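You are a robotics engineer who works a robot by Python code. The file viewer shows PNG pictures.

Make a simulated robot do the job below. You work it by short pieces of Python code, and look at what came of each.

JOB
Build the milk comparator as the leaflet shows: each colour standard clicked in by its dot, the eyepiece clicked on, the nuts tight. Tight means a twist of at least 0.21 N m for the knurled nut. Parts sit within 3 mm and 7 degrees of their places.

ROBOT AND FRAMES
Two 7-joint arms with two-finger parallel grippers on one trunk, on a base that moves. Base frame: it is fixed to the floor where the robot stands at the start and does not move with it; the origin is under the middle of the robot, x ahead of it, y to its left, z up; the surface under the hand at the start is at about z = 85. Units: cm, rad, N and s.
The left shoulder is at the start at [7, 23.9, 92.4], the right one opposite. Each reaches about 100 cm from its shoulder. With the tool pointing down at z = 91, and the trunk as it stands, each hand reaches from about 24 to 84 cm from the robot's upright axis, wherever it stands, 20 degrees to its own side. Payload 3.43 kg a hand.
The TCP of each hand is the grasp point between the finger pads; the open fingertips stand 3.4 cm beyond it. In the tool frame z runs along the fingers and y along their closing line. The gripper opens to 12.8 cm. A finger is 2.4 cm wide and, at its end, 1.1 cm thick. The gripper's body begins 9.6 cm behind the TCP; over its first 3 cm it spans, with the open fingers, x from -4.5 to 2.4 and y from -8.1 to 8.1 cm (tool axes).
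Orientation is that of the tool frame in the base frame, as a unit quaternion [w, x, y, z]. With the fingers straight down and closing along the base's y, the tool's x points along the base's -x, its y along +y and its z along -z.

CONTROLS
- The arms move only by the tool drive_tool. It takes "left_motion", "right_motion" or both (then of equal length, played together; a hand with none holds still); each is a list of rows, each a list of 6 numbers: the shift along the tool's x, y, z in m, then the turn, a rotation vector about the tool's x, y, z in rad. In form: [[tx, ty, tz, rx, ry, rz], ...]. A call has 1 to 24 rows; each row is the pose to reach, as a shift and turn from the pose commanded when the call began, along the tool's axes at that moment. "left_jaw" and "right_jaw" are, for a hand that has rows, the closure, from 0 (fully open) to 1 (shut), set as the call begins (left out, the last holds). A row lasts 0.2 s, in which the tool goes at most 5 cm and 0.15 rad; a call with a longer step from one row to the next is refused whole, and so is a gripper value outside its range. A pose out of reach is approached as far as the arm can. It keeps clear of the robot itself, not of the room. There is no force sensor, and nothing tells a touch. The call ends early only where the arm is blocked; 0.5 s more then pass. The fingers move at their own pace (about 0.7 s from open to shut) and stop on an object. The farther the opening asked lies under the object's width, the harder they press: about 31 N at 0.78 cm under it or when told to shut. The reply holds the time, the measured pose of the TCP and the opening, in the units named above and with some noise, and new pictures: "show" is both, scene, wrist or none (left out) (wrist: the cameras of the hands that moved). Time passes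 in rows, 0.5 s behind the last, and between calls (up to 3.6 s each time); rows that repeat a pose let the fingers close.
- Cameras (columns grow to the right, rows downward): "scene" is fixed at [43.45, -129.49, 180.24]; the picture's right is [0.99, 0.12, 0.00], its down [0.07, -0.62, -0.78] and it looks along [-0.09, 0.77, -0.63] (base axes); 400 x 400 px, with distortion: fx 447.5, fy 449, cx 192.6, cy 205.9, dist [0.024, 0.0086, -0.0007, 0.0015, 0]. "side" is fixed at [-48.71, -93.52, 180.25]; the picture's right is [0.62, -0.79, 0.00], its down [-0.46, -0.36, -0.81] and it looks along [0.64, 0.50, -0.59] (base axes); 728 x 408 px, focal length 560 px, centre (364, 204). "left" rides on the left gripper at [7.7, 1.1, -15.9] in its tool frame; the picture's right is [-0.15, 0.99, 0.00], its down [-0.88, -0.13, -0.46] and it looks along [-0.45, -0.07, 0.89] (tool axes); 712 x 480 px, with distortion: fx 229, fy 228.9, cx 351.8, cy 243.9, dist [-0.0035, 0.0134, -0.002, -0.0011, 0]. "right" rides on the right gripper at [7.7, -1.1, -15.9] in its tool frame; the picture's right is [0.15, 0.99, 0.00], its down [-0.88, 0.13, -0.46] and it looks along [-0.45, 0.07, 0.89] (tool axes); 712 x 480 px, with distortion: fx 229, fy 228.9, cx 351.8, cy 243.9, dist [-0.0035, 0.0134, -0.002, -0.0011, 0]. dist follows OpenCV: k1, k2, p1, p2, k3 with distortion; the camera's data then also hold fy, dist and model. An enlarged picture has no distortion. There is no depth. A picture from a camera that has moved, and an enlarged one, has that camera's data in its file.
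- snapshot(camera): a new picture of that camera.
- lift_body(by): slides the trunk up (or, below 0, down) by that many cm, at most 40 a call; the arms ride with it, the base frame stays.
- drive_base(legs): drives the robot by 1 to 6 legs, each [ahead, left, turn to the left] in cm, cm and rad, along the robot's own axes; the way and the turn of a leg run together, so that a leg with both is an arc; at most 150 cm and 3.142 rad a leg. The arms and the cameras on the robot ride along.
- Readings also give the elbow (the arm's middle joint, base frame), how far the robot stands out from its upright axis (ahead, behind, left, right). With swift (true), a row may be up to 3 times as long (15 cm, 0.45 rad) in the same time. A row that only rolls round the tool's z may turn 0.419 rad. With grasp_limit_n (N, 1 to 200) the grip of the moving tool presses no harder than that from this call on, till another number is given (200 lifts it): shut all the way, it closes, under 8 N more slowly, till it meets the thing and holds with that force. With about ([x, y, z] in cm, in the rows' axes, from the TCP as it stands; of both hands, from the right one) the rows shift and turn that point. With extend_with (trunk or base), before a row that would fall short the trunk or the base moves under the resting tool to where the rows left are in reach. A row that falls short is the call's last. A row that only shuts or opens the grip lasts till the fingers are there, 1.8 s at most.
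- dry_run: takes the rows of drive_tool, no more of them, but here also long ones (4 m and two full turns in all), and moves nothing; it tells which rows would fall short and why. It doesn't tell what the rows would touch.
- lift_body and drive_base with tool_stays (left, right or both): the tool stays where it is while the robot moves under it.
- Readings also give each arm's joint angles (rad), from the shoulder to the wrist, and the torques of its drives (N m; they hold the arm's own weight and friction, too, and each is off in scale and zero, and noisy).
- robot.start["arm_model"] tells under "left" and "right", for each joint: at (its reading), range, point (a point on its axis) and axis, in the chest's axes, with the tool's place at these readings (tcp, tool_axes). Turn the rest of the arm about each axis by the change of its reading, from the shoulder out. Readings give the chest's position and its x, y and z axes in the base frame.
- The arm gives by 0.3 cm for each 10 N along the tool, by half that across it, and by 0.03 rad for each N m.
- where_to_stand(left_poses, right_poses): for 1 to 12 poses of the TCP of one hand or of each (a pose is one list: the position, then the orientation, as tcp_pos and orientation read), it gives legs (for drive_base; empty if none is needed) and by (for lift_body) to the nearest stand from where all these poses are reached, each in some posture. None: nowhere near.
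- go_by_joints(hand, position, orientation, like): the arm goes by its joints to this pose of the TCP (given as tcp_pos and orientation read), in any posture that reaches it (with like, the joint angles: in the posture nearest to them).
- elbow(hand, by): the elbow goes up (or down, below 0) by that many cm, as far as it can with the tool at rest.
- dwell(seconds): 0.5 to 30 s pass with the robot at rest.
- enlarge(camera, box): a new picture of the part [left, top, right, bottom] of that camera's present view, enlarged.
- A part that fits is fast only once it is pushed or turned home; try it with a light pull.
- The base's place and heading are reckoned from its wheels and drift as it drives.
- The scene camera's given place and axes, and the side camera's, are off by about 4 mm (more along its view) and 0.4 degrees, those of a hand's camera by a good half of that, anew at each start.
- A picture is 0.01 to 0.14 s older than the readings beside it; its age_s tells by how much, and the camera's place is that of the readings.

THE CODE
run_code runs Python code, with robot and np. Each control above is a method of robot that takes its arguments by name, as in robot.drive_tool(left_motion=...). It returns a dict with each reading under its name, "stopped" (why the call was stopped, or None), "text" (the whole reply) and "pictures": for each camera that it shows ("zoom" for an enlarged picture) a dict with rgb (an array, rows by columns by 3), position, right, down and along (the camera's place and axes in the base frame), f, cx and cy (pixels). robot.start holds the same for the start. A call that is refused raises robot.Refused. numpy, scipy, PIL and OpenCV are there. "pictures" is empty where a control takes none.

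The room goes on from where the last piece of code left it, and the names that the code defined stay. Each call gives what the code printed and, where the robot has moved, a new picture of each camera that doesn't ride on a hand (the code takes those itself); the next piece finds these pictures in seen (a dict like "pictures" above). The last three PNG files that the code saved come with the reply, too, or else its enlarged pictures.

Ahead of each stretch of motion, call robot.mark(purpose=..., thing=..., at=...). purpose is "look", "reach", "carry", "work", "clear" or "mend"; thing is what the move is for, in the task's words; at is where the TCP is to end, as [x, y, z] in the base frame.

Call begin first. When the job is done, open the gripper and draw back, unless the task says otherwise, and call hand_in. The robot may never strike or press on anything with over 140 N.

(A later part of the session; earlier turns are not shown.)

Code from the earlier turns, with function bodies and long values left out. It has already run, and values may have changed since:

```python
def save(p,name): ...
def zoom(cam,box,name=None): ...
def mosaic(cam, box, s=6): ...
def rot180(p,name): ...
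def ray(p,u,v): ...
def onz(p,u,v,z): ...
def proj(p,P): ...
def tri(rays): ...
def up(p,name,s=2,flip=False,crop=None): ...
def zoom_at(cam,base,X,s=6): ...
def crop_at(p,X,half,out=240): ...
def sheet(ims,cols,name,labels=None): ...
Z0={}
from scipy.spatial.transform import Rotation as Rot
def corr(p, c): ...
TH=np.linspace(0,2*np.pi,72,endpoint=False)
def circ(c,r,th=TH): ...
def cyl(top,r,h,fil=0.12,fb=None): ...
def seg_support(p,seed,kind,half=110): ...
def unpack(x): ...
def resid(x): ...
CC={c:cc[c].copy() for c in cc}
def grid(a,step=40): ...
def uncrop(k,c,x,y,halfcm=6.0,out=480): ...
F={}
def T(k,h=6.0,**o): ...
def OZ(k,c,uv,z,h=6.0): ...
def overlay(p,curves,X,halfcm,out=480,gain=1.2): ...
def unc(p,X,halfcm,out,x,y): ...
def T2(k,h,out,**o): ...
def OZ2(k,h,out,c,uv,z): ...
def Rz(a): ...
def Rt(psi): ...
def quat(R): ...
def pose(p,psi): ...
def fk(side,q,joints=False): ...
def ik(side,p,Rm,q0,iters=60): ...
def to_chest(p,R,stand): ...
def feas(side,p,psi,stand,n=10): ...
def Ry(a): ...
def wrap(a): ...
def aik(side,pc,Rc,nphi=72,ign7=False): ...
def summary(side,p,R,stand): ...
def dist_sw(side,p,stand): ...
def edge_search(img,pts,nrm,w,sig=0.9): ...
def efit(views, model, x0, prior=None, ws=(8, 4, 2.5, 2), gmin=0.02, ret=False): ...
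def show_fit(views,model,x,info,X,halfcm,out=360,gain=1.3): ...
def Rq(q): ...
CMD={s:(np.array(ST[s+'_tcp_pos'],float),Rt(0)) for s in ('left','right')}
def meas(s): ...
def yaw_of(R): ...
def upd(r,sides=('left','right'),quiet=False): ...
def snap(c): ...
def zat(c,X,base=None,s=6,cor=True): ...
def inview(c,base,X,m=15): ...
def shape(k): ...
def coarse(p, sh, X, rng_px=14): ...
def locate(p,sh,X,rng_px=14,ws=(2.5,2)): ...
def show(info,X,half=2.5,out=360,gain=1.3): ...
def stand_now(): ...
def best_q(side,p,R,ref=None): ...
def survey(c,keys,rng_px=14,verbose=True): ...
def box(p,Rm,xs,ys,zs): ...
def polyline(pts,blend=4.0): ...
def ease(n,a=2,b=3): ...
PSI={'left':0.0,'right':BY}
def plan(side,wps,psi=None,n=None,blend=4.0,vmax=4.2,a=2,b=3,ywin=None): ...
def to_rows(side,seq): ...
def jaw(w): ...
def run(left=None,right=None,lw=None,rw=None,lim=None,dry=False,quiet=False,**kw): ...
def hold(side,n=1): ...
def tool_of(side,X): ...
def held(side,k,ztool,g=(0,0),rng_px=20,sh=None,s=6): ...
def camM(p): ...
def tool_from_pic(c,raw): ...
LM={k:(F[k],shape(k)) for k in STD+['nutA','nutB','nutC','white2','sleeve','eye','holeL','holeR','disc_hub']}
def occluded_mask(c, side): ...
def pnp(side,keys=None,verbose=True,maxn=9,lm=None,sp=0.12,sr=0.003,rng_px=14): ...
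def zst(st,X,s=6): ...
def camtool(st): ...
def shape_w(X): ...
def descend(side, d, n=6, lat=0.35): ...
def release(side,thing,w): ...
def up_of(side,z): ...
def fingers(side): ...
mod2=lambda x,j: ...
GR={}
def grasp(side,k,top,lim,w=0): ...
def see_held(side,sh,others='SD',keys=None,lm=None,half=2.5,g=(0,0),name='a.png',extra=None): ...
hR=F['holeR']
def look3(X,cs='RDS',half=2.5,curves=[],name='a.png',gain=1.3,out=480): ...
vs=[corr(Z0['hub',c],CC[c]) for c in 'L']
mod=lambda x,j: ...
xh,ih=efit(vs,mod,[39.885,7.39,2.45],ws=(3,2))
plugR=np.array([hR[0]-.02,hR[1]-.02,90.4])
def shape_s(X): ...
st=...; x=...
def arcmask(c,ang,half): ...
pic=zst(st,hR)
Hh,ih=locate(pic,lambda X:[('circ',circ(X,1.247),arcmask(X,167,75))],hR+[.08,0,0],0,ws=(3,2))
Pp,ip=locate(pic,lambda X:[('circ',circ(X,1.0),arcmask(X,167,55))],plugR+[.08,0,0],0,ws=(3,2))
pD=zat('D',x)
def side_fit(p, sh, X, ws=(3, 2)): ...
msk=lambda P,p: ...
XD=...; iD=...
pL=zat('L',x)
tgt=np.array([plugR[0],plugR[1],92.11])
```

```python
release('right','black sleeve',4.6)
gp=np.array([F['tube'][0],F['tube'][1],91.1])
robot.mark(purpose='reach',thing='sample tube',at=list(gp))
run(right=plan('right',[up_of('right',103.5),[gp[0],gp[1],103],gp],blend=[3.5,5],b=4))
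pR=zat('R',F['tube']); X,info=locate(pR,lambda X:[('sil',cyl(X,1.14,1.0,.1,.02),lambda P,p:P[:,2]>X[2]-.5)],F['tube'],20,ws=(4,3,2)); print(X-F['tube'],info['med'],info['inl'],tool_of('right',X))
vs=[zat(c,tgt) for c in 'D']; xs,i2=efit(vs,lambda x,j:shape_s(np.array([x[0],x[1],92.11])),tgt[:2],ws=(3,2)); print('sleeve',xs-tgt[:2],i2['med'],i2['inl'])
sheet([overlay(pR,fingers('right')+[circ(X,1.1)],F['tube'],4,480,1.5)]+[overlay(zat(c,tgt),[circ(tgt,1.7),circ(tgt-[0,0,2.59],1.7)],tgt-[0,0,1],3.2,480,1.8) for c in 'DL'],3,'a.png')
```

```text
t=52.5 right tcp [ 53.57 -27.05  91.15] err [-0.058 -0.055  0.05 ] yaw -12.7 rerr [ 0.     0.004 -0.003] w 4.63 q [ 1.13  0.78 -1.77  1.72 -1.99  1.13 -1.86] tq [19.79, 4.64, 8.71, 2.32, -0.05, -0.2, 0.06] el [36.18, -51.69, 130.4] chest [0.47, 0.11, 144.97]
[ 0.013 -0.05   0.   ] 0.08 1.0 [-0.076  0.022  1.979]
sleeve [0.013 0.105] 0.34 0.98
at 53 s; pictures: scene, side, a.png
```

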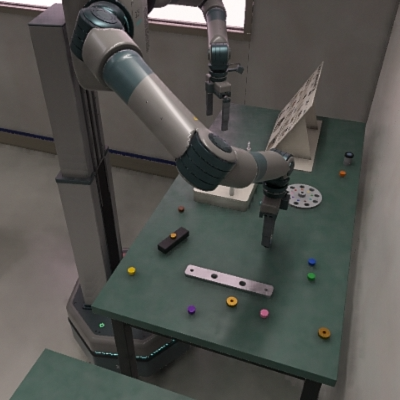

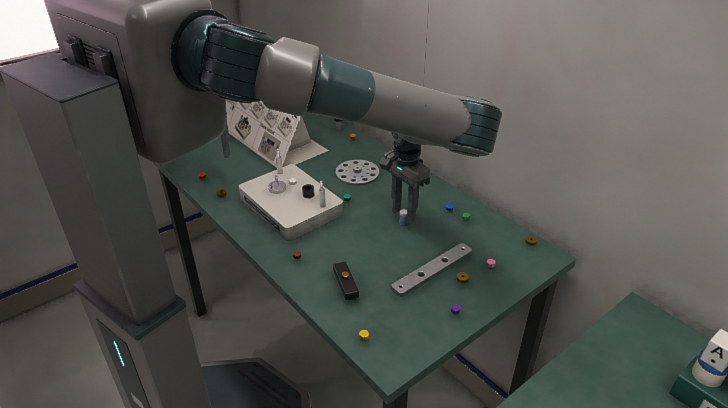

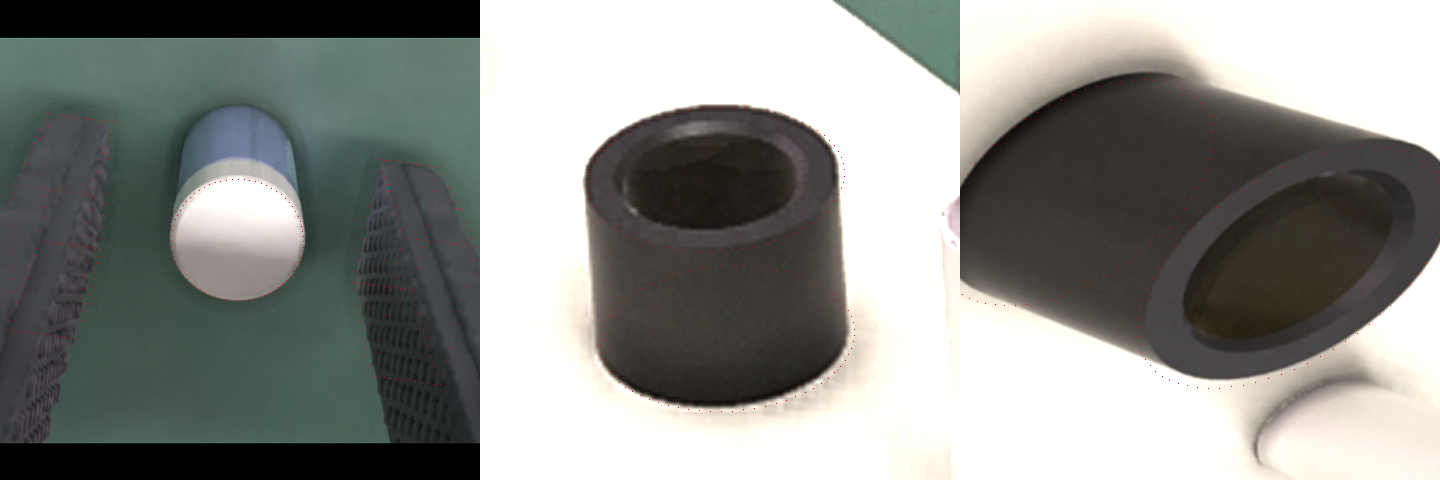

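```python
SL=np.array([*xs,92.11])
grasp('right','tube',89.2,12)
robot.mark(purpose='carry',thing='sample tube',at=[SL[0],SL[1],96.5])
run(right=plan('right',[up_of('right',101),[47.5,-10,105.5],[SL[0]+.05,SL[1]+.08,105.5],[SL[0]+.05,SL[1]+.08,102.3]],blend=[5,3,2]))
def shape_t(X): return [('sil',cyl(X,1.145,1.0,.1,.02),lambda P,p:P[:,2]>X[2]-.5),('sil',cyl(X-[0,0,1],1.1,3.2,.01,.1),lambda P,p:P[:,2]<X[2]-3.5)]
X,x,st=see_held('right',shape_t,'D',half=4,extra=lambda st:[overlay(zst(st,SL),[circ(SL,1.7),circ(SL,1.3)],SL,2.5,gain=1.8)]); print(SL)
Hh,ih=locate(zst(st,SL),lambda X:[('circ',circ(X,1.7),arcmask(X,167,100))],SL,0,ws=(5,3,2)); print('rim',Hh-SL,ih['med'],ih['inl'])
```

```text
t=54.9 right tcp [ 53.61 -27.01  91.19] err [-0.018 -0.015  0.09 ] yaw -12.7 rerr [ 0.     0.002 -0.003] w 2.14 q [ 1.13  0.78 -1.77  1.72 -1.99  1.13 -1.85] tq [19.6, 3.58, 8.46, 2.13, -0.09, -0.25, 0.03] el [36.33, -51.86, 130.46] chest [0.47, 0.1, 144.97]
grip tube top at tool z 2.0 [91.15 91.21 91.19 91.24] w 2.14
t=58.5 right tcp [ 43.18  -1.66 102.41] err [-0.025 -0.072  0.11 ] yaw -12.7 rerr [-0.002  0.004 -0.003] w 2.14 q [ 1.22  0.34 -1.72  2.04 -1.99  1.49 -1.18] tq [21.54, -0.02, 9.1, 3.41, 0.05, -0.22, 0.05] el [45.54, -35.57, 130.29] chest [0.54, 0.17, 144.73]
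pnp [-0.039 -0.004  0.043] [-0.461 -0.928 -1.15 ] sd [0.054 0.089 0.097] {'nutC': 0.1, 'red': 0.1}
hand view [ 43.231  -1.636 100.404] 0.75 0.75
by size [ 43.27   -1.642 100.291] 0.18 0.83
all views [ 43.23   -1.636 100.419] 0.56 0.6
[43.155 -1.668 92.11 ]
rim [-0.015 -0.013  0.   ] 0.23 1.0
at 58 s; pictures: scene, side, a.png
```

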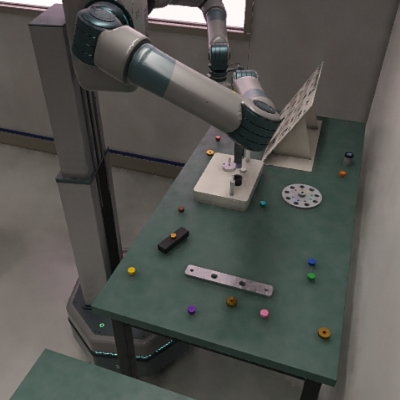

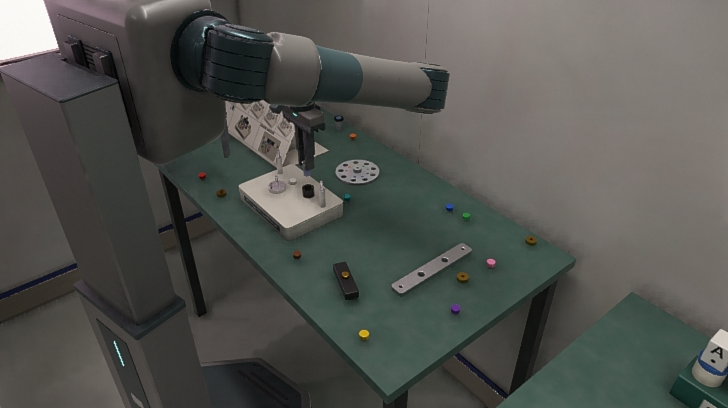

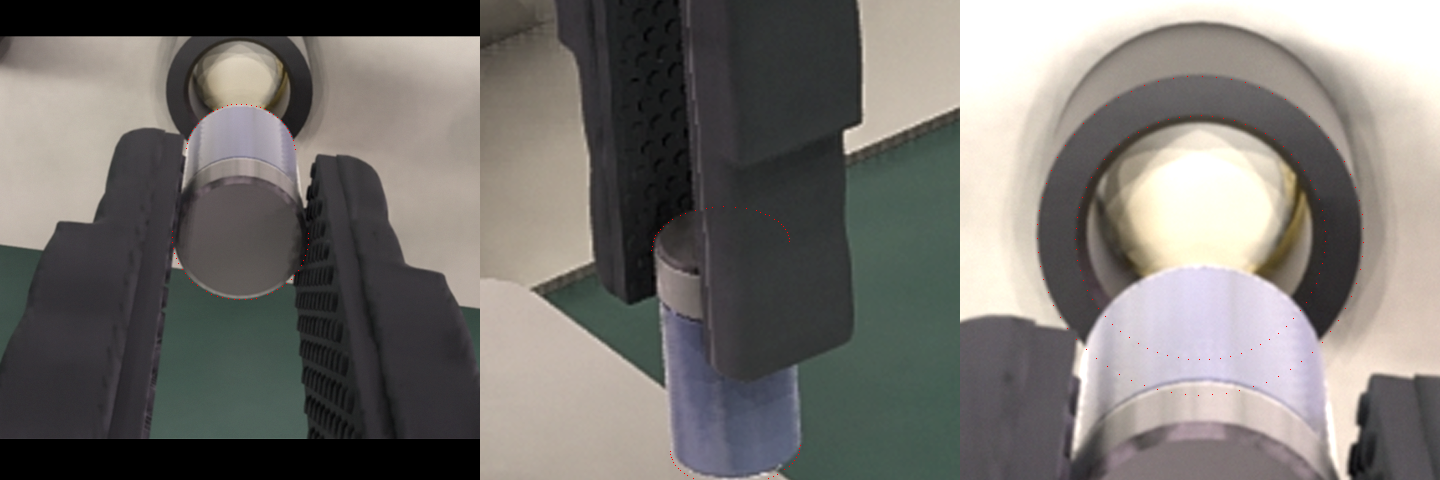

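```python
tgt=np.array([SL[0],SL[1]-.03,94.6]); run(right=descend('right',[-0.09,-0.06,94.6-100.42-0.02],n=8))
look3(tgt-[0,0,2],'RDS',half=4,curves=[circ(tgt,1.1),circ(SL,1.7)],gain=1.5)
```

```text
t=60.3 right tcp [43.18 -1.59 96.52] err [0.065 0.058 0.06 ] yaw -12.7 rerr [-0.002  0.004 -0.003] w 2.14 q [ 1.15  0.33 -1.79  1.95 -2.08  1.41 -1.21] tq [20.33, -0.33, 8.63, 3.43, -0.03, -0.2, 0.07] el [44.65, -34.73, 127.36] chest [0.54, 0.19, 144.88]
at 60 s; pictures: scene, side, a.png
```

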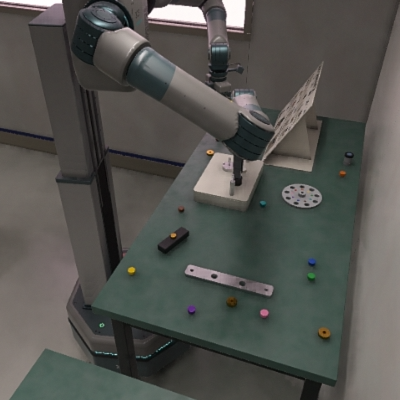

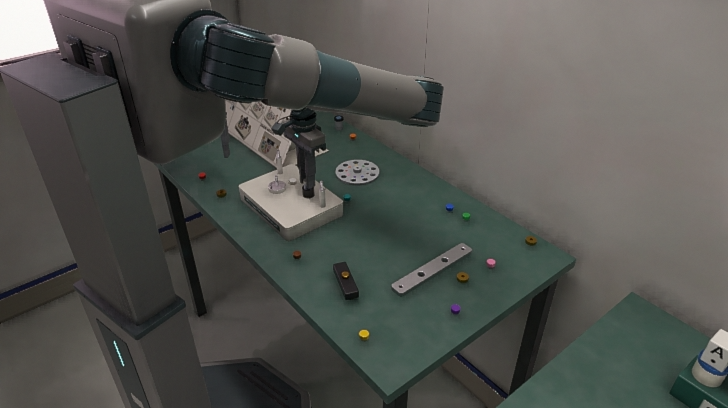

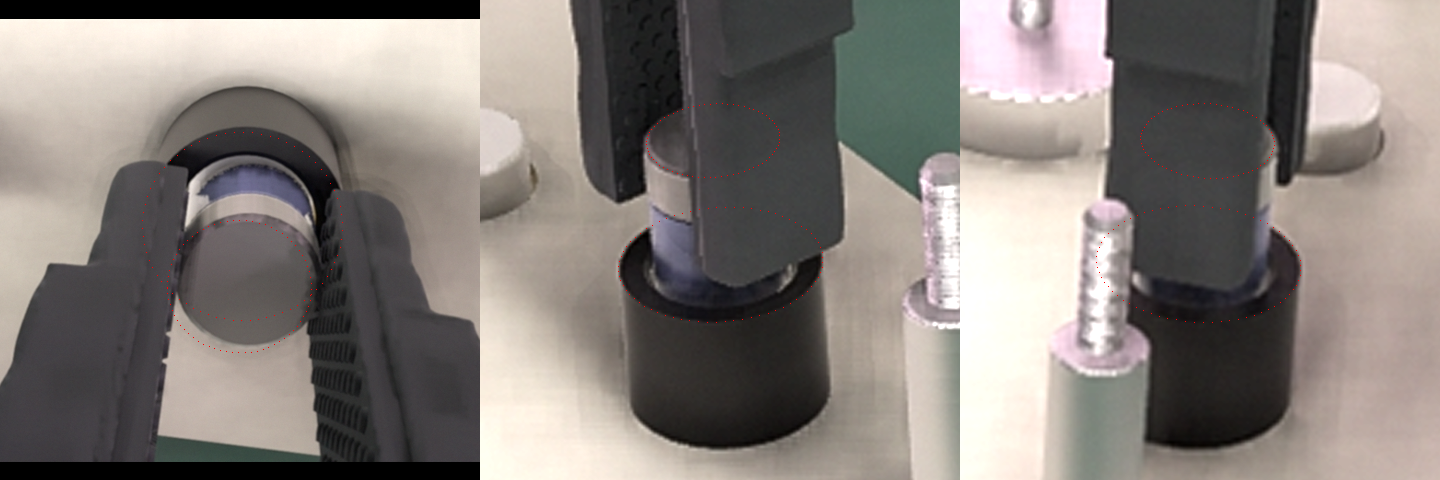

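```python
DORD=['orange','red','pink','purple','blue','brown','teal','green','yellow']
def disc_pts(c,a0,rad): return {k:np.array([c[0]+rad*np.cos(np.radians(a0+40*i)),c[1]+rad*np.sin(np.radians(a0+40*i)),c[2]]) for i,k in enumerate(DORD)}
vs=[corr(Z0['disc',c],CC[c]) for c in 'LS']+[zat('D',F['disc_hub']),zat('S',F['disc_hub'])]
mod=lambda x,j:[('circ',circ(P_,x[5],TH[::3]),None) for P_ in disc_pts(x[:3],x[3],x[4]).values()]
xd,info=efit(vs[:3],mod,[65.86,-1.01,85.8,84.7,3.42,.4],ws=(3,2,2)); print('dots',xd,info['med'],info['inl'])
mod=lambda x,j:[('circ',circ(P_,x[1],TH[::2]),None) for P_ in disc_pts(xd[:3],xd[3],x[0]).values()]+[('circ',circ(xd[:3],x[2]),None)]
xh2,i2=efit(vs[:1],mod,[5.19,.86,6.8],ws=(2,2)); print('holes',xh2,i2['med'],i2['inl'])
mod3=lambda x,j:[('circ',circ([xd[0]+x[0]*np.cos(np.radians(x[1])),xd[1]+x[0]*np.sin(np.radians(x[1])),xd[2]],x[2]),None)]
xi,i3=efit(vs[:1],mod3,[2.0,65,.35],ws=(2,2)); print('index',xi,i3['med'],i3['inl'])
sheet([show_fit(vs[:1],mod,xh2,i2,xd[:3],7.5,720)[0],show_fit(vs[:1],mod3,xi,i3,xd[:3],3,720)[0]],2,'a.png')
vs=[corr(Z0['hub',c],CC[c]) for c in 'LRSD']
for k,r0 in (('pin_top',.17),('spindle_top',.29)):
    x_,i_=efit(vs,lambda x,j:[('circ',circ(x[:3],x[3]),None)],[*F[k],r0],ws=(2,2)); print(k,x_,i_['med'],i_['inl']); F[k]=x_[:3]
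d=F['pin_top']-F['spindle_top']; print(np.hypot(*d[:2]),np.degrees(np.arctan2(d[1],d[0])))
for k in ('postL','postR'):
    vs=[corr(Z0[k,c],CC[c]) for c in ('LRD' if k=='postL' else 'LRSD')]
    x_,i_=efit(vs,lambda x,j:[('circ',circ(x[:3],x[3]),None)],[*F[k+'_top'],.29],ws=(2,2)); print(k,x_,i_['med'],i_['inl']); F[k+'_top']=x_[:3]
d=F['postL_top']-F['postR_top']; print(np.hypot(*d[:2]),np.degrees(np.arctan2(d[1],d[0])))
```

```text
dots [65.862 -1.01  85.815 84.725  3.43   0.396] 0.14 0.99
holes [5.189 0.798 6.804] 0.69 0.67
index [ 1.981 66.505  0.347] 0.08 1.0
pin_top [37.906  7.809 91.491  0.198] 0.54 0.69
spindle_top [39.88   7.38  94.097  0.295] 0.17 0.96
2.020060401017009 167.73365830547
postL [46.418 12.779 97.609  0.302] 0.14 0.95
postR [41.691 -8.292 97.591  0.303] 0.21 0.96
21.595178919114634 77.35473064075498
at 60 s; pictures: a.png
```

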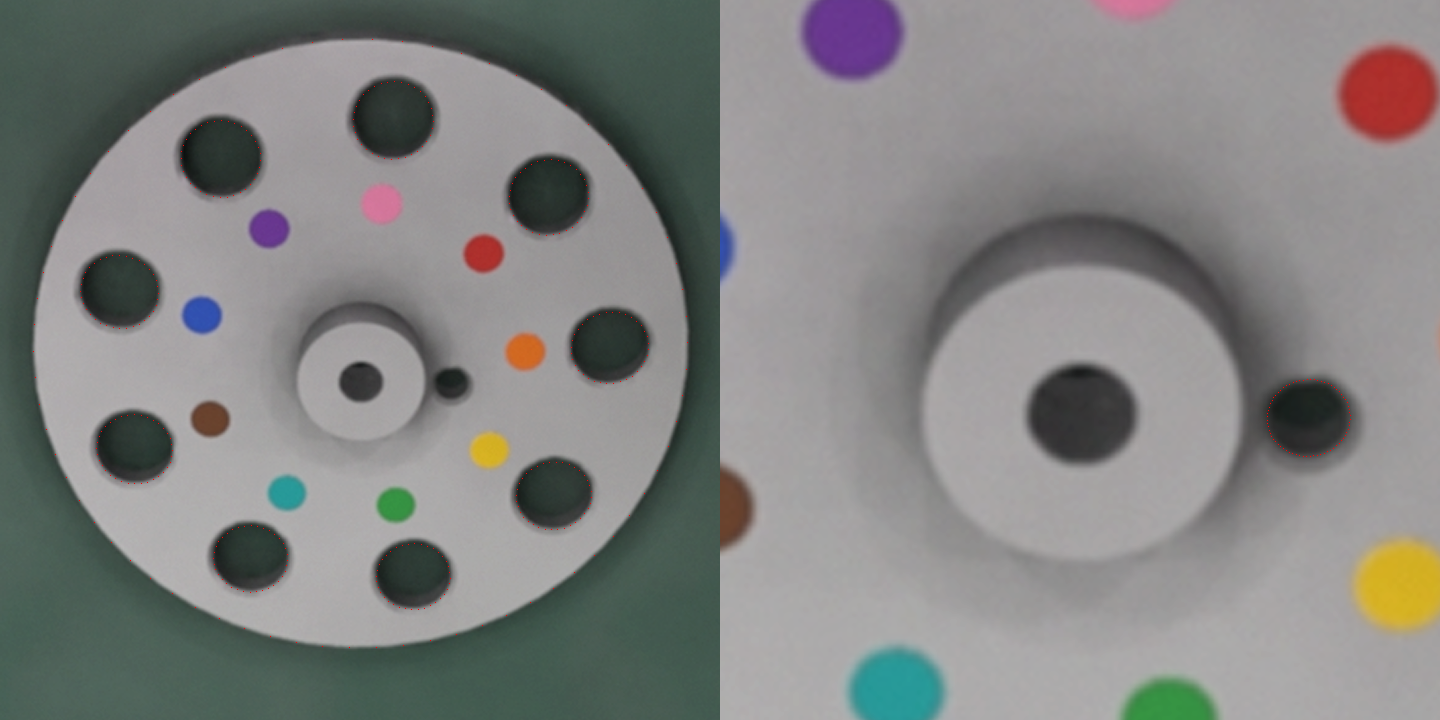

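```python
BY=-12.65; SP=np.array([39.88,7.385,94.1])
release('right','sample tube',4.6)
gp=np.array([65.86,-1.01,89.4])
robot.mark(purpose='reach',thing='disc',at=list(gp))
run(right=plan('right',[up_of('right',102.5),[gp[0],gp[1],101],gp],psi=-55,blend=[3,5],b=4,ywin=(2,3)))
pR=zat('R',F['disc_hub']); X,info=locate(pR,'disc_hub',F['disc_hub'],20,ws=(4,3,2)); print(X-F['disc_hub'],info['med'],info['inl'],tool_of('right',X))
tt=np.array([43.16,-1.72,94.6])
sheet([overlay(pR,fingers('right')+[circ(X,1.3)],F['disc_hub'],4,480,1.5),overlay(zat('S',X),fingers('right'),X,4,480,1.5),overlay(zat('D',tt),[circ(tt,1.1),circ(SL,1.7)],tt-[0,0,2],4,480,1.5)],3,'a.png')
```

```text
t=63.8 right tcp [65.85 -1.13 89.42] err [-0.01 -0.12  0.02] yaw -54.8 rerr [0.    0.    0.004] w 4.56 q [ 1.1   0.11 -1.63  1.   -1.92  1.23 -1.21] tq [25.71, -1.45, 7.4, 2.58, -0.07, -0.25, 0.16] el [45.3, -25.19, 125.51] chest [0.44, 0.19, 144.75]
[-0.031  0.129  0.   ] 0.51 0.8 [0.215 0.124 2.41 ]
at 64 s; pictures: scene, side, a.png
```

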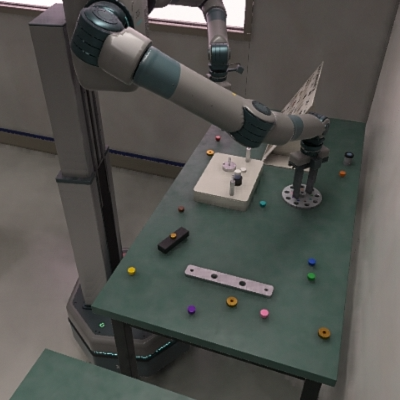

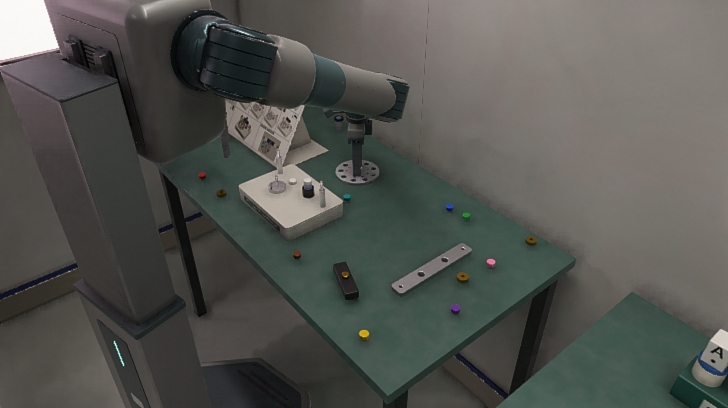

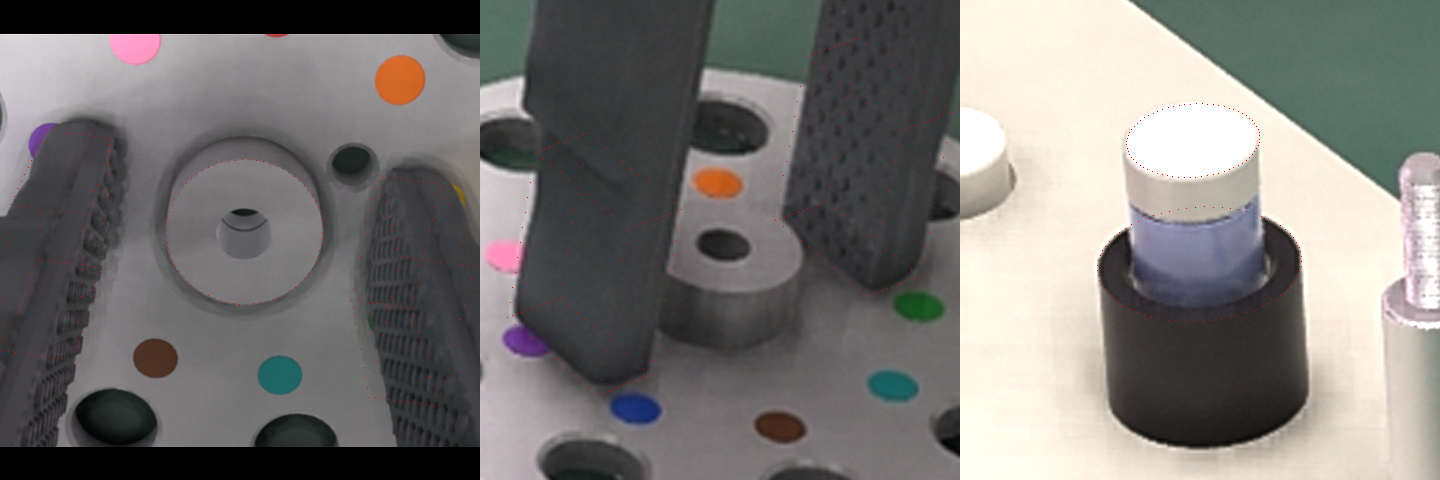

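```python
del LM['disc_hub']
grasp('right','disc',87.01,200)
robot.mark(purpose='carry',thing='disc',at=[SP[0],SP[1],95.2])
hov=[SP[0]+.05,SP[1]+.05,99.3]
s=plan('right',[up_of('right',104.5),[SP[0]+.05,SP[1]+.05,104.5],hov],psi=-55+102.62,blend=[5,2],vmax=3.2,b=4,ywin=(2,3)); print(len(s))
run(right=s)
Xd=np.array([SP[0],SP[1],meas('right')[0][2]-GR['right']['zt']-1.2])
def disc_model(x,j=0):
    # x: centre of the top face, orange angle, tilts about x and y
    Rr=Rot.from_rotvec([x[4],x[5],0]); c=np.array(x[:3])
    return [('circ',c+Rr.apply(circ(P_,.396,TH[::3])),None) for P_ in disc_pts([0,0,0],x[3],3.43).values()]+[('circ',c+Rr.apply(circ([0,0,0],6.8)),None)]
x0=np.array([*Xd,187.35,0,0])
pS,pD=zat('S',Xd),zat('D',Xd); st=pnp('right'); pH=zst(st,Xd,3)
sheet([overlay(v,[m[1] for m in disc_model(x0)],Xd,8,640,1.3) for v in (pH,pS,pD)],3,'a.png')
```

```text
t=64.3 right tcp [65.79 -1.05 89.43] err [-0.07 -0.04  0.03] yaw -54.8 rerr [-0.001  0.003  0.004] w 2.53 q [ 1.1   0.11 -1.63  1.01 -1.92  1.23 -1.21] tq [25.43, -1.52, 7.26, 2.58, -0.02, -0.16, 0.1] el [45.31, -25.49, 125.53] chest [0.44, 0.19, 144.75]
grip disc top at tool z 2.41 [89.42 89.43 89.43 89.4 ] w 2.53
19
t=68.6 right tcp [40.06  7.34 99.25] err [ 0.13  -0.095 -0.05 ] yaw 47.4 rerr [-0.002  0.004 -0.004] w 2.53 q [ 1.24  0.1  -1.86  1.91 -1.99  1.4  -2.07] tq [21.08, -2.32, 9.51, 2.87, -0.06, -0.2, 0.16] el [47.44, -24.71, 129.95] chest [0.39, 0.21, 144.8]
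pnp [ 0.027  0.099 -0.071] [-1.135  1.245 -2.668] sd [0.092 0.089 0.022] {'teal': 0.1, 'nutC': 0.1}
at 69 s; pictures: scene, side, a.png
```

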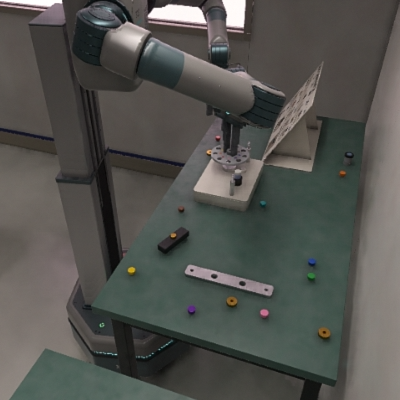

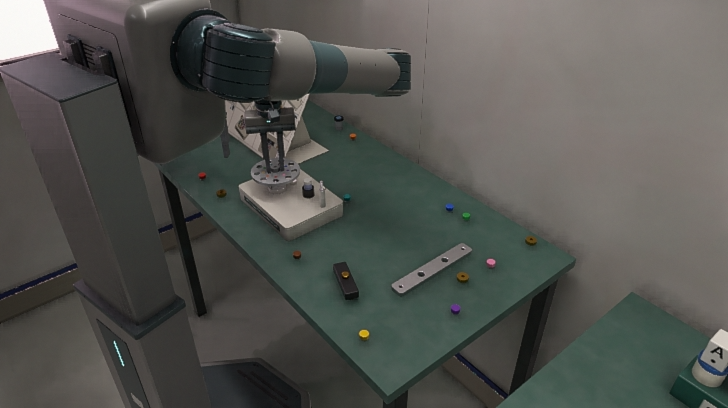

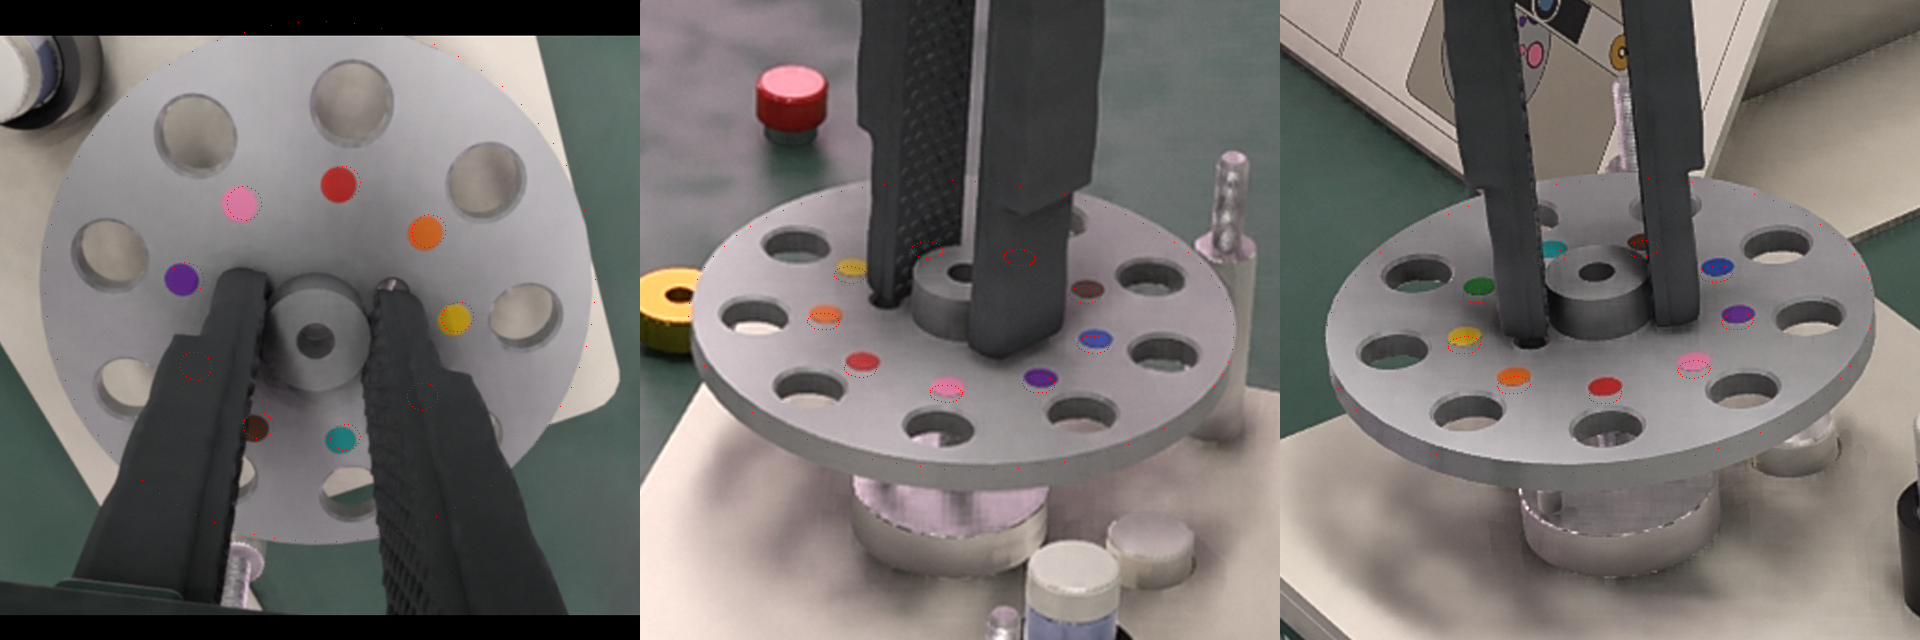

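```python
VIS={0:['orange','red','pink','purple','blue','brown'],1:['orange','red','pink','purple','blue','green','yellow']}
def dm(x,j):
    m=disc_model(x); return [m[DORD.index(k)] for k in VIS[j]]+[m[-1]]
x1=x0+[0,0,.12,0,0,0]
xd,info=efit([pS,pD],dm,x1,ws=(3,2,2)); print(xd,info['med'],info['inl'],'spindle',SP)
sheet(show_fit([pS,pD],dm,xd,info,Xd,8,720),2,'a.png')
# local check of the fixed cameras on the studs
for k in ('postL_top','postR_top'):
    for c in 'SD':
        X,i=locate(zat(c,F[k]),lambda X:[('circ',circ(X,.3),None)],F[k],0,ws=(2,2)); print(k,c,X-F[k],i['med'],i['inl'])
for c in 'SD':
    X,i=locate(corr(Z0['hub',c],CC[c]),lambda X:[('circ',circ(X,.295),None)],SP,0,ws=(2,2)); print('spindle',c,X-SP,i['med'],i['inl'])
```

```text
[ 39.935   7.394  95.831 187.115  -0.001   0.005] 0.17 0.99 spindle [39.88   7.385 94.1  ]
postL_top S [ 0.018 -0.019  0.   ] 0.11 1.0
postL_top D [-0.054  0.012  0.   ] 0.5 0.68
postR_top S [0.008 0.004 0.   ] 0.06 1.0
postR_top D [0.041 0.035 0.   ] 0.07 0.97
spindle S [ 0.019 -0.017  0.   ] 0.07 0.94
spindle D [0.02  0.018 0.   ] 0.25 0.92
at 69 s; pictures: a.png
```

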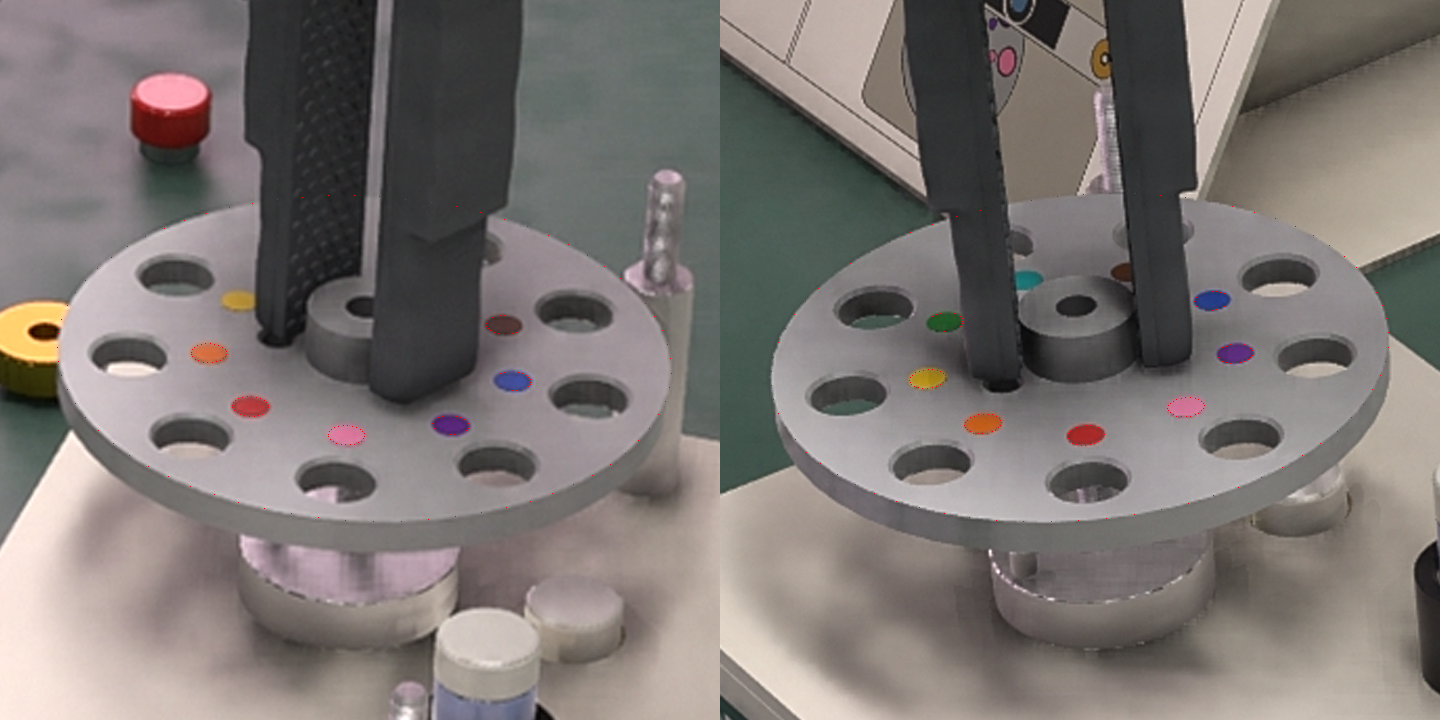

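```python
p0=CMD['right'][0]; zs=[-.3,-.7,-1.1,-1.7,-2.4,-3.0,-3.5,-3.85,-4.1,-4.28]
run(right=[(p0+[-.035,-.01,z],PSI['right']+.3) for z in zs])
x1=np.array([39.9,7.385,91.62,187.35,0,0]); pS,pD=zat('S',x1[:3]),zat('D',x1[:3])
xd,info=efit([pS,pD],dm,x1,ws=(4,3,2,2)); print(xd,info['med'],info['inl'])
sheet(show_fit([pS,pD],dm,xd,info,x1[:3],8,720),2,'a.png')
```

```text
t=70.8 right tcp [39.97  7.28 95.25] err [ 0.075 -0.145  0.23 ] yaw 48.1 rerr [-0.003  0.007  0.002] w 2.53 q [ 1.19  0.09 -1.91  1.84 -2.05  1.34 -2.11] tq [20.47, -2.58, 8.84, 3.39, -0.08, -0.12, 0.13] el [46.31, -24.75, 128.05] chest [0.43, 0.28, 145.05]
[ 39.868   7.394  91.643 187.588  -0.002   0.006] 0.16 0.98
at 71 s; pictures: scene, side, a.png
```

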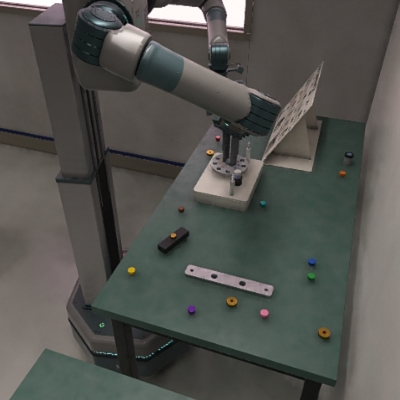

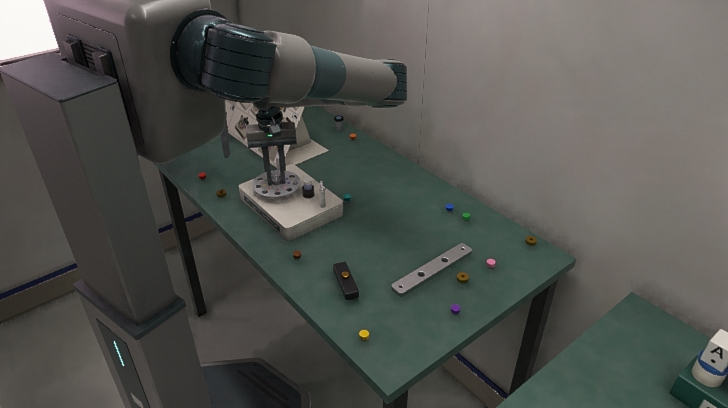

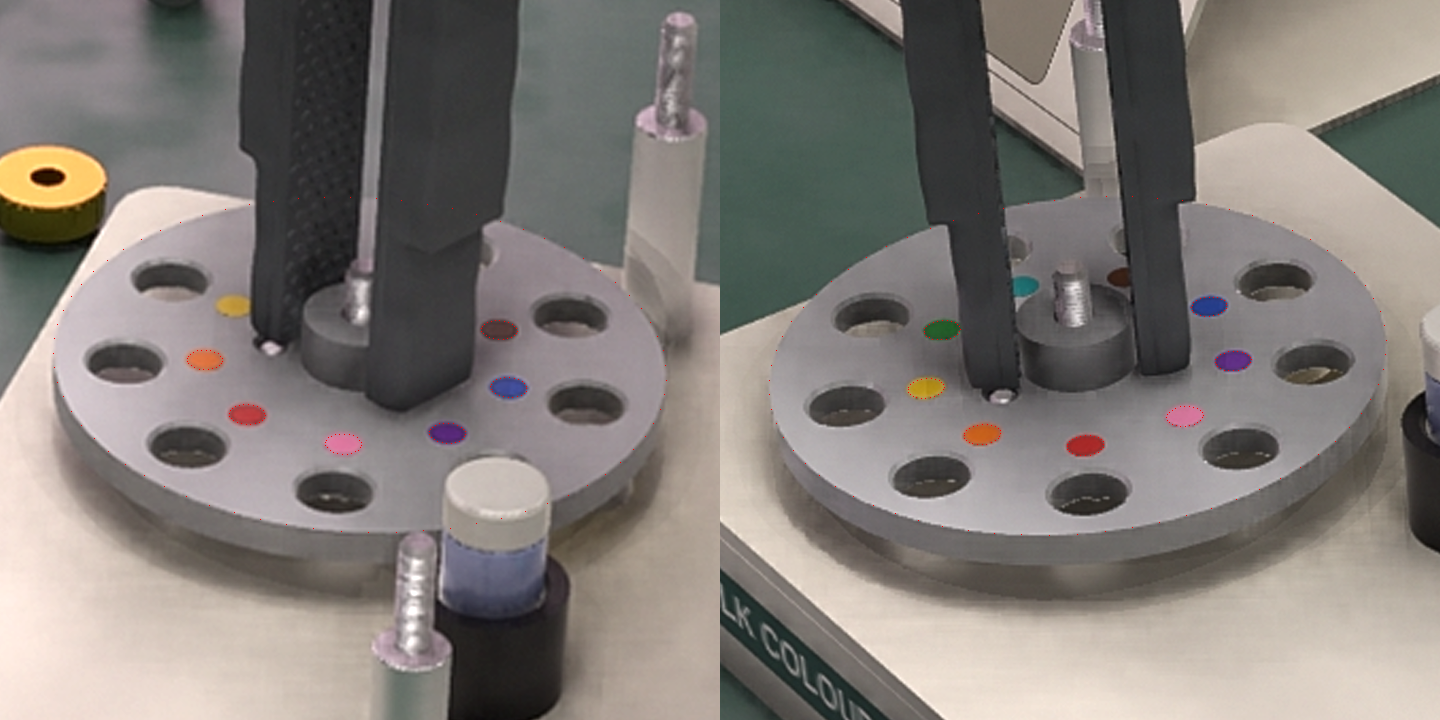

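```python
def dcheck(side,seq):
    d=[dist_sw(side,p,stand_now()) for p,ps in seq]; print(side,'rows',len(seq),'shoulder-wrist',round(min(d),1),round(max(d),1)); assert min(d)>32 and max(d)<76
release('right','disc',4.2)
gp=np.array([*F['purple'][:2],89.35])
robot.mark(purpose='reach',thing='purple colour standard',at=list(gp))
s=plan('right',[up_of('right',103.5),[39,-14,103],[gp[0],gp[1],96],gp],psi=-75,blend=[3.5,6,4],b=4,ywin=(2,3)); dcheck('right',s)
run(right=s)
x1=np.array([39.9,7.385,91.62,187.35,0,0]); pS,pD=zat('S',x1[:3]),zat('D',x1[:3])
xd,info=efit([pS,pD],disc_model,x1,ws=(3,2,2)); print(xd,info['med'],info['inl'])
sheet(show_fit([pS,pD],disc_model,xd,info,x1[:3],8,720),2,'a.png')
```

```text
right rows 22 shoulder-wrist 36.6 52.2
t=76.9 right tcp [ 33.73 -55.25  89.32] err [-0.093 -0.151 -0.03 ] yaw -75.0 rerr [ 0.     0.    -0.001] w 4.25 q [ 0.92  1.42 -1.83  1.84 -2.02  0.75 -1.19] tq [8.01, 12.06, 6.58, 1.9, -0.06, -0.06, 0.14] el [14.1, -65.78, 138.46] chest [0.39, -0.19, 145.11]
[ 39.87    7.395  91.633 187.583  -0.001   0.   ] 0.13 0.99
at 77 s; pictures: scene, side, a.png
```

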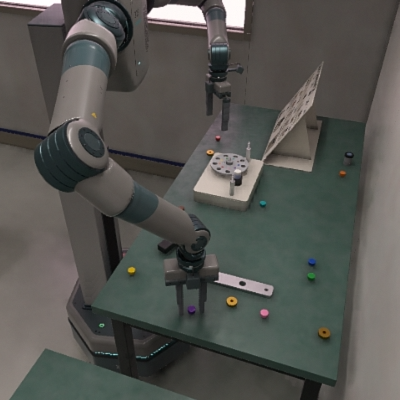

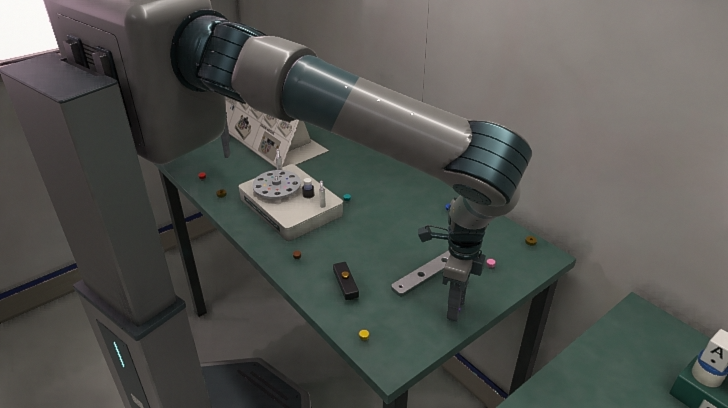

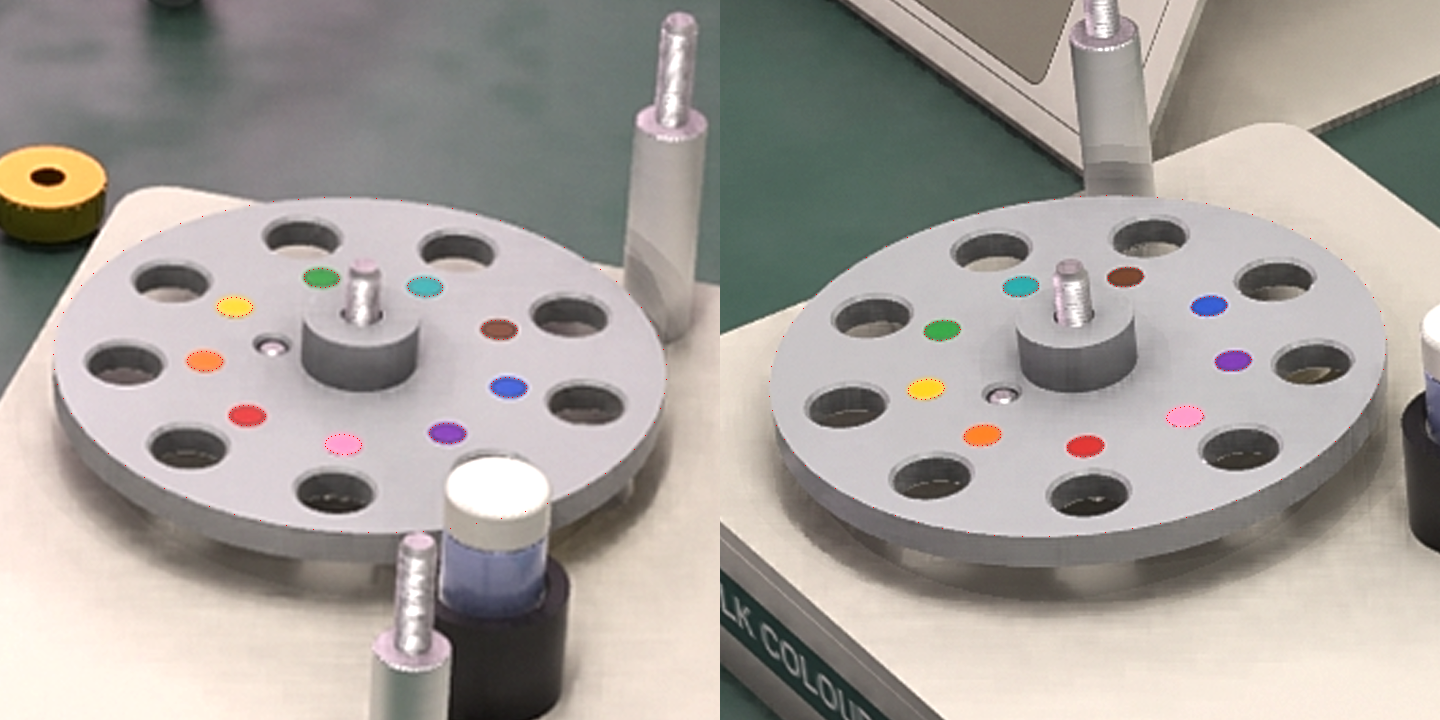

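```python
DC=xd[:3].copy(); DA=xd[3]
DOTS=disc_pts(DC,DA,3.43); HOLES=disc_pts(DC,DA,5.19)
for k,P_ in DOTS.items(): LM['dot_'+k]=(P_,lambda X:[('circ',circ(X,.396,TH[::2]),None)])
st=pnp('left',maxn=12)
gp=np.array([F['nutC'][0],F['nutC'][1]-.1,88.82])
robot.mark(purpose='reach',thing='knurled nut for the disc',at=list(gp))
s=plan('left',[[gp[0],gp[1],95.5],gp],psi=225,blend=3,n=9,a=2,b=4,ywin=(0,3)); dcheck('left',s)
run(left=s,lw=4.6)
pL=zat('L',F['nutC']); X,info=locate(pL,'nutC',F['nutC'],20,ws=(4,3,2)); print(X-F['nutC'],info['med'],info['inl'],tool_of('left',X))
sheet([overlay(pL,fingers('left')+[circ(X,1.4)],F['nutC'],4,480,1.5)]+[overlay(zat(c,X),fingers('left'),X,4,480,1.8) for c in 'SD'],3,'a.png')
```

```text
pnp [-0.13   0.038 -0.059] [ 0.615 -0.292  0.459] sd [0.05  0.054 0.034] {'red': 0.3, 'nutC': 0.8, 'dot_green': 0.3, 'dot_teal': 0.2, 'dot_yellow': 2.3, 'dot_brown': 0.2, 'dot_orange': 0.4, 'dot_blue': 2.9, 'dot_red': 0.3, 'dot_purple': 0.4, 'dot_pink': 17.9}
left rows 9 shoulder-wrist 35.1 40.8
t=79.6 left tcp [31.58 22.57 88.79] err [-0.073  0.008 -0.03 ] yaw -135.0 rerr [-0.003  0.001  0.   ] w 4.54 q [ 0.86  0.86 -1.85  2.22 -2.48  1.28  2.36] tq [15.03, 6.03, 6.37, 5.04, 0.05, -0.09, -0.26] el [29.51, 54.54, 124.54] chest [0.39, -0.23, 145.16]
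[-0.02   0.022  0.   ] 0.42 0.97 [ 0.124 -0.046  2.363]
at 80 s; pictures: scene, side, a.png
```

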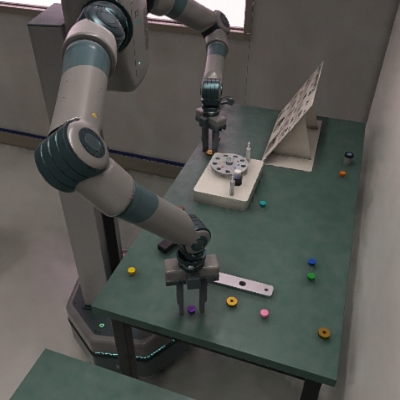

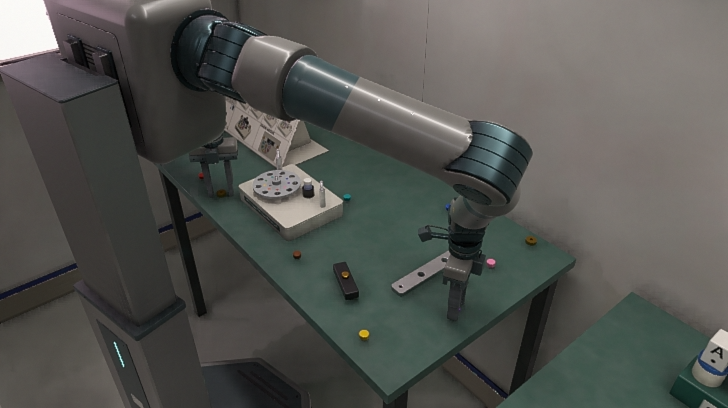

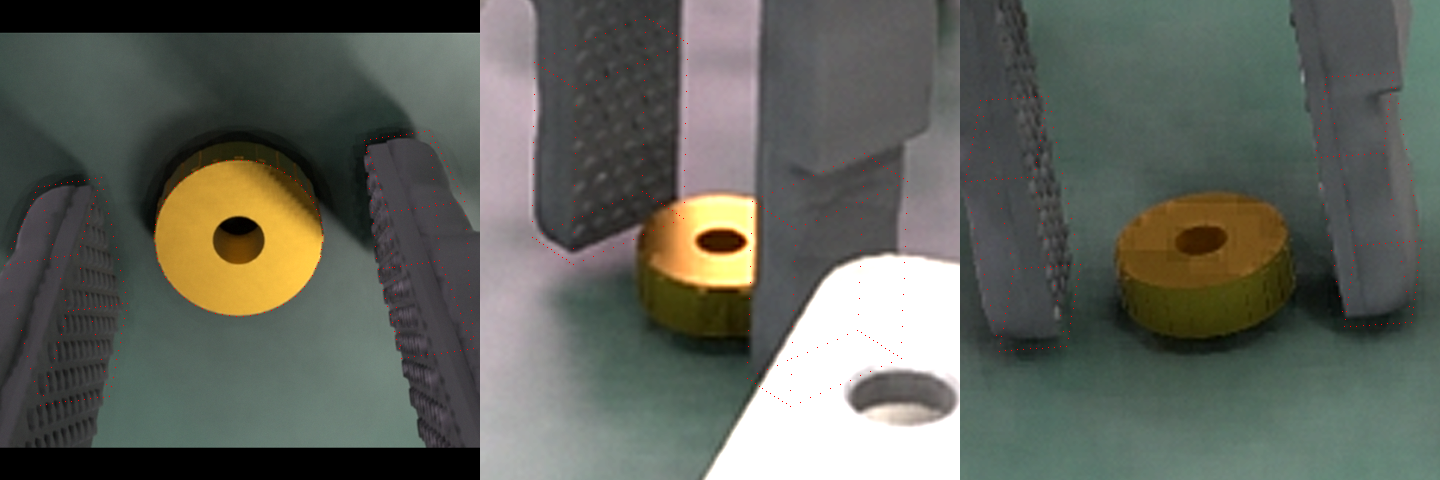

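```python
del LM['nutC']
grasp('left','nutC',86.42,15)
robot.mark(purpose='carry',thing='knurled nut for the disc',at=[SP[0],SP[1],97.7])
s=plan('left',[up_of('left',99.5),[SP[0]+.0,SP[1]-.05,100],[SP[0]+.0,SP[1]-.05,98.8]],psi=228,blend=[4,1.5],b=4); dcheck('left',s)
run(left=s)
DOTK=['dot_'+k for k in DORD]
shape_n=shape('nutA')
X,x,st=see_held('left',shape_n,'SD',keys=DOTK,half=3); print(SP)
```

```text
t=81.0 left tcp [31.6  22.66 88.79] err [-0.053  0.098 -0.03 ] yaw -135.0 rerr [-0. -0.  0.] w 2.71 q [ 0.86  0.86 -1.85  2.22 -2.48  1.28  2.36] tq [15.94, 4.65, 5.74, 4.68, 0.26, -0.06, -0.3] el [29.51, 54.54, 124.54] chest [0.31, -0.06, 145.19]
grip nutC top at tool z 2.33 [88.79 88.74 88.79 88.7 ] w 2.71
left rows 10 shoulder-wrist 34.4 43.2
t=83.6 left tcp [39.77  7.26 98.81] err [-0.11  -0.075  0.01 ] yaw -132.2 rerr [-0.    -0.    -0.004] w 2.71 q [ 1.07  0.49 -1.69  2.16 -2.14  1.53  2.54] tq [22.68, -0.64, 7.86, 3.42, 0.15, -0.07, -0.24] el [41.3, 41.21, 125.39] chest [0.46, -0.24, 144.8]
pnp [-0.036 -0.004  0.045] [ 0.413 -1.08   2.197] sd [0.068 0.063 0.052] {'dot_teal': 0.3, 'dot_blue': 0.8, 'dot_red': 0.3}
hand view [39.784  7.444 96.441] 0.85 0.62
by size [39.736  7.408 96.294] 0.6 0.63
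all views [39.775  7.435 96.401] 0.26 0.85
[39.88   7.385 94.1  ]
at 84 s; pictures: scene, side, a.png
```

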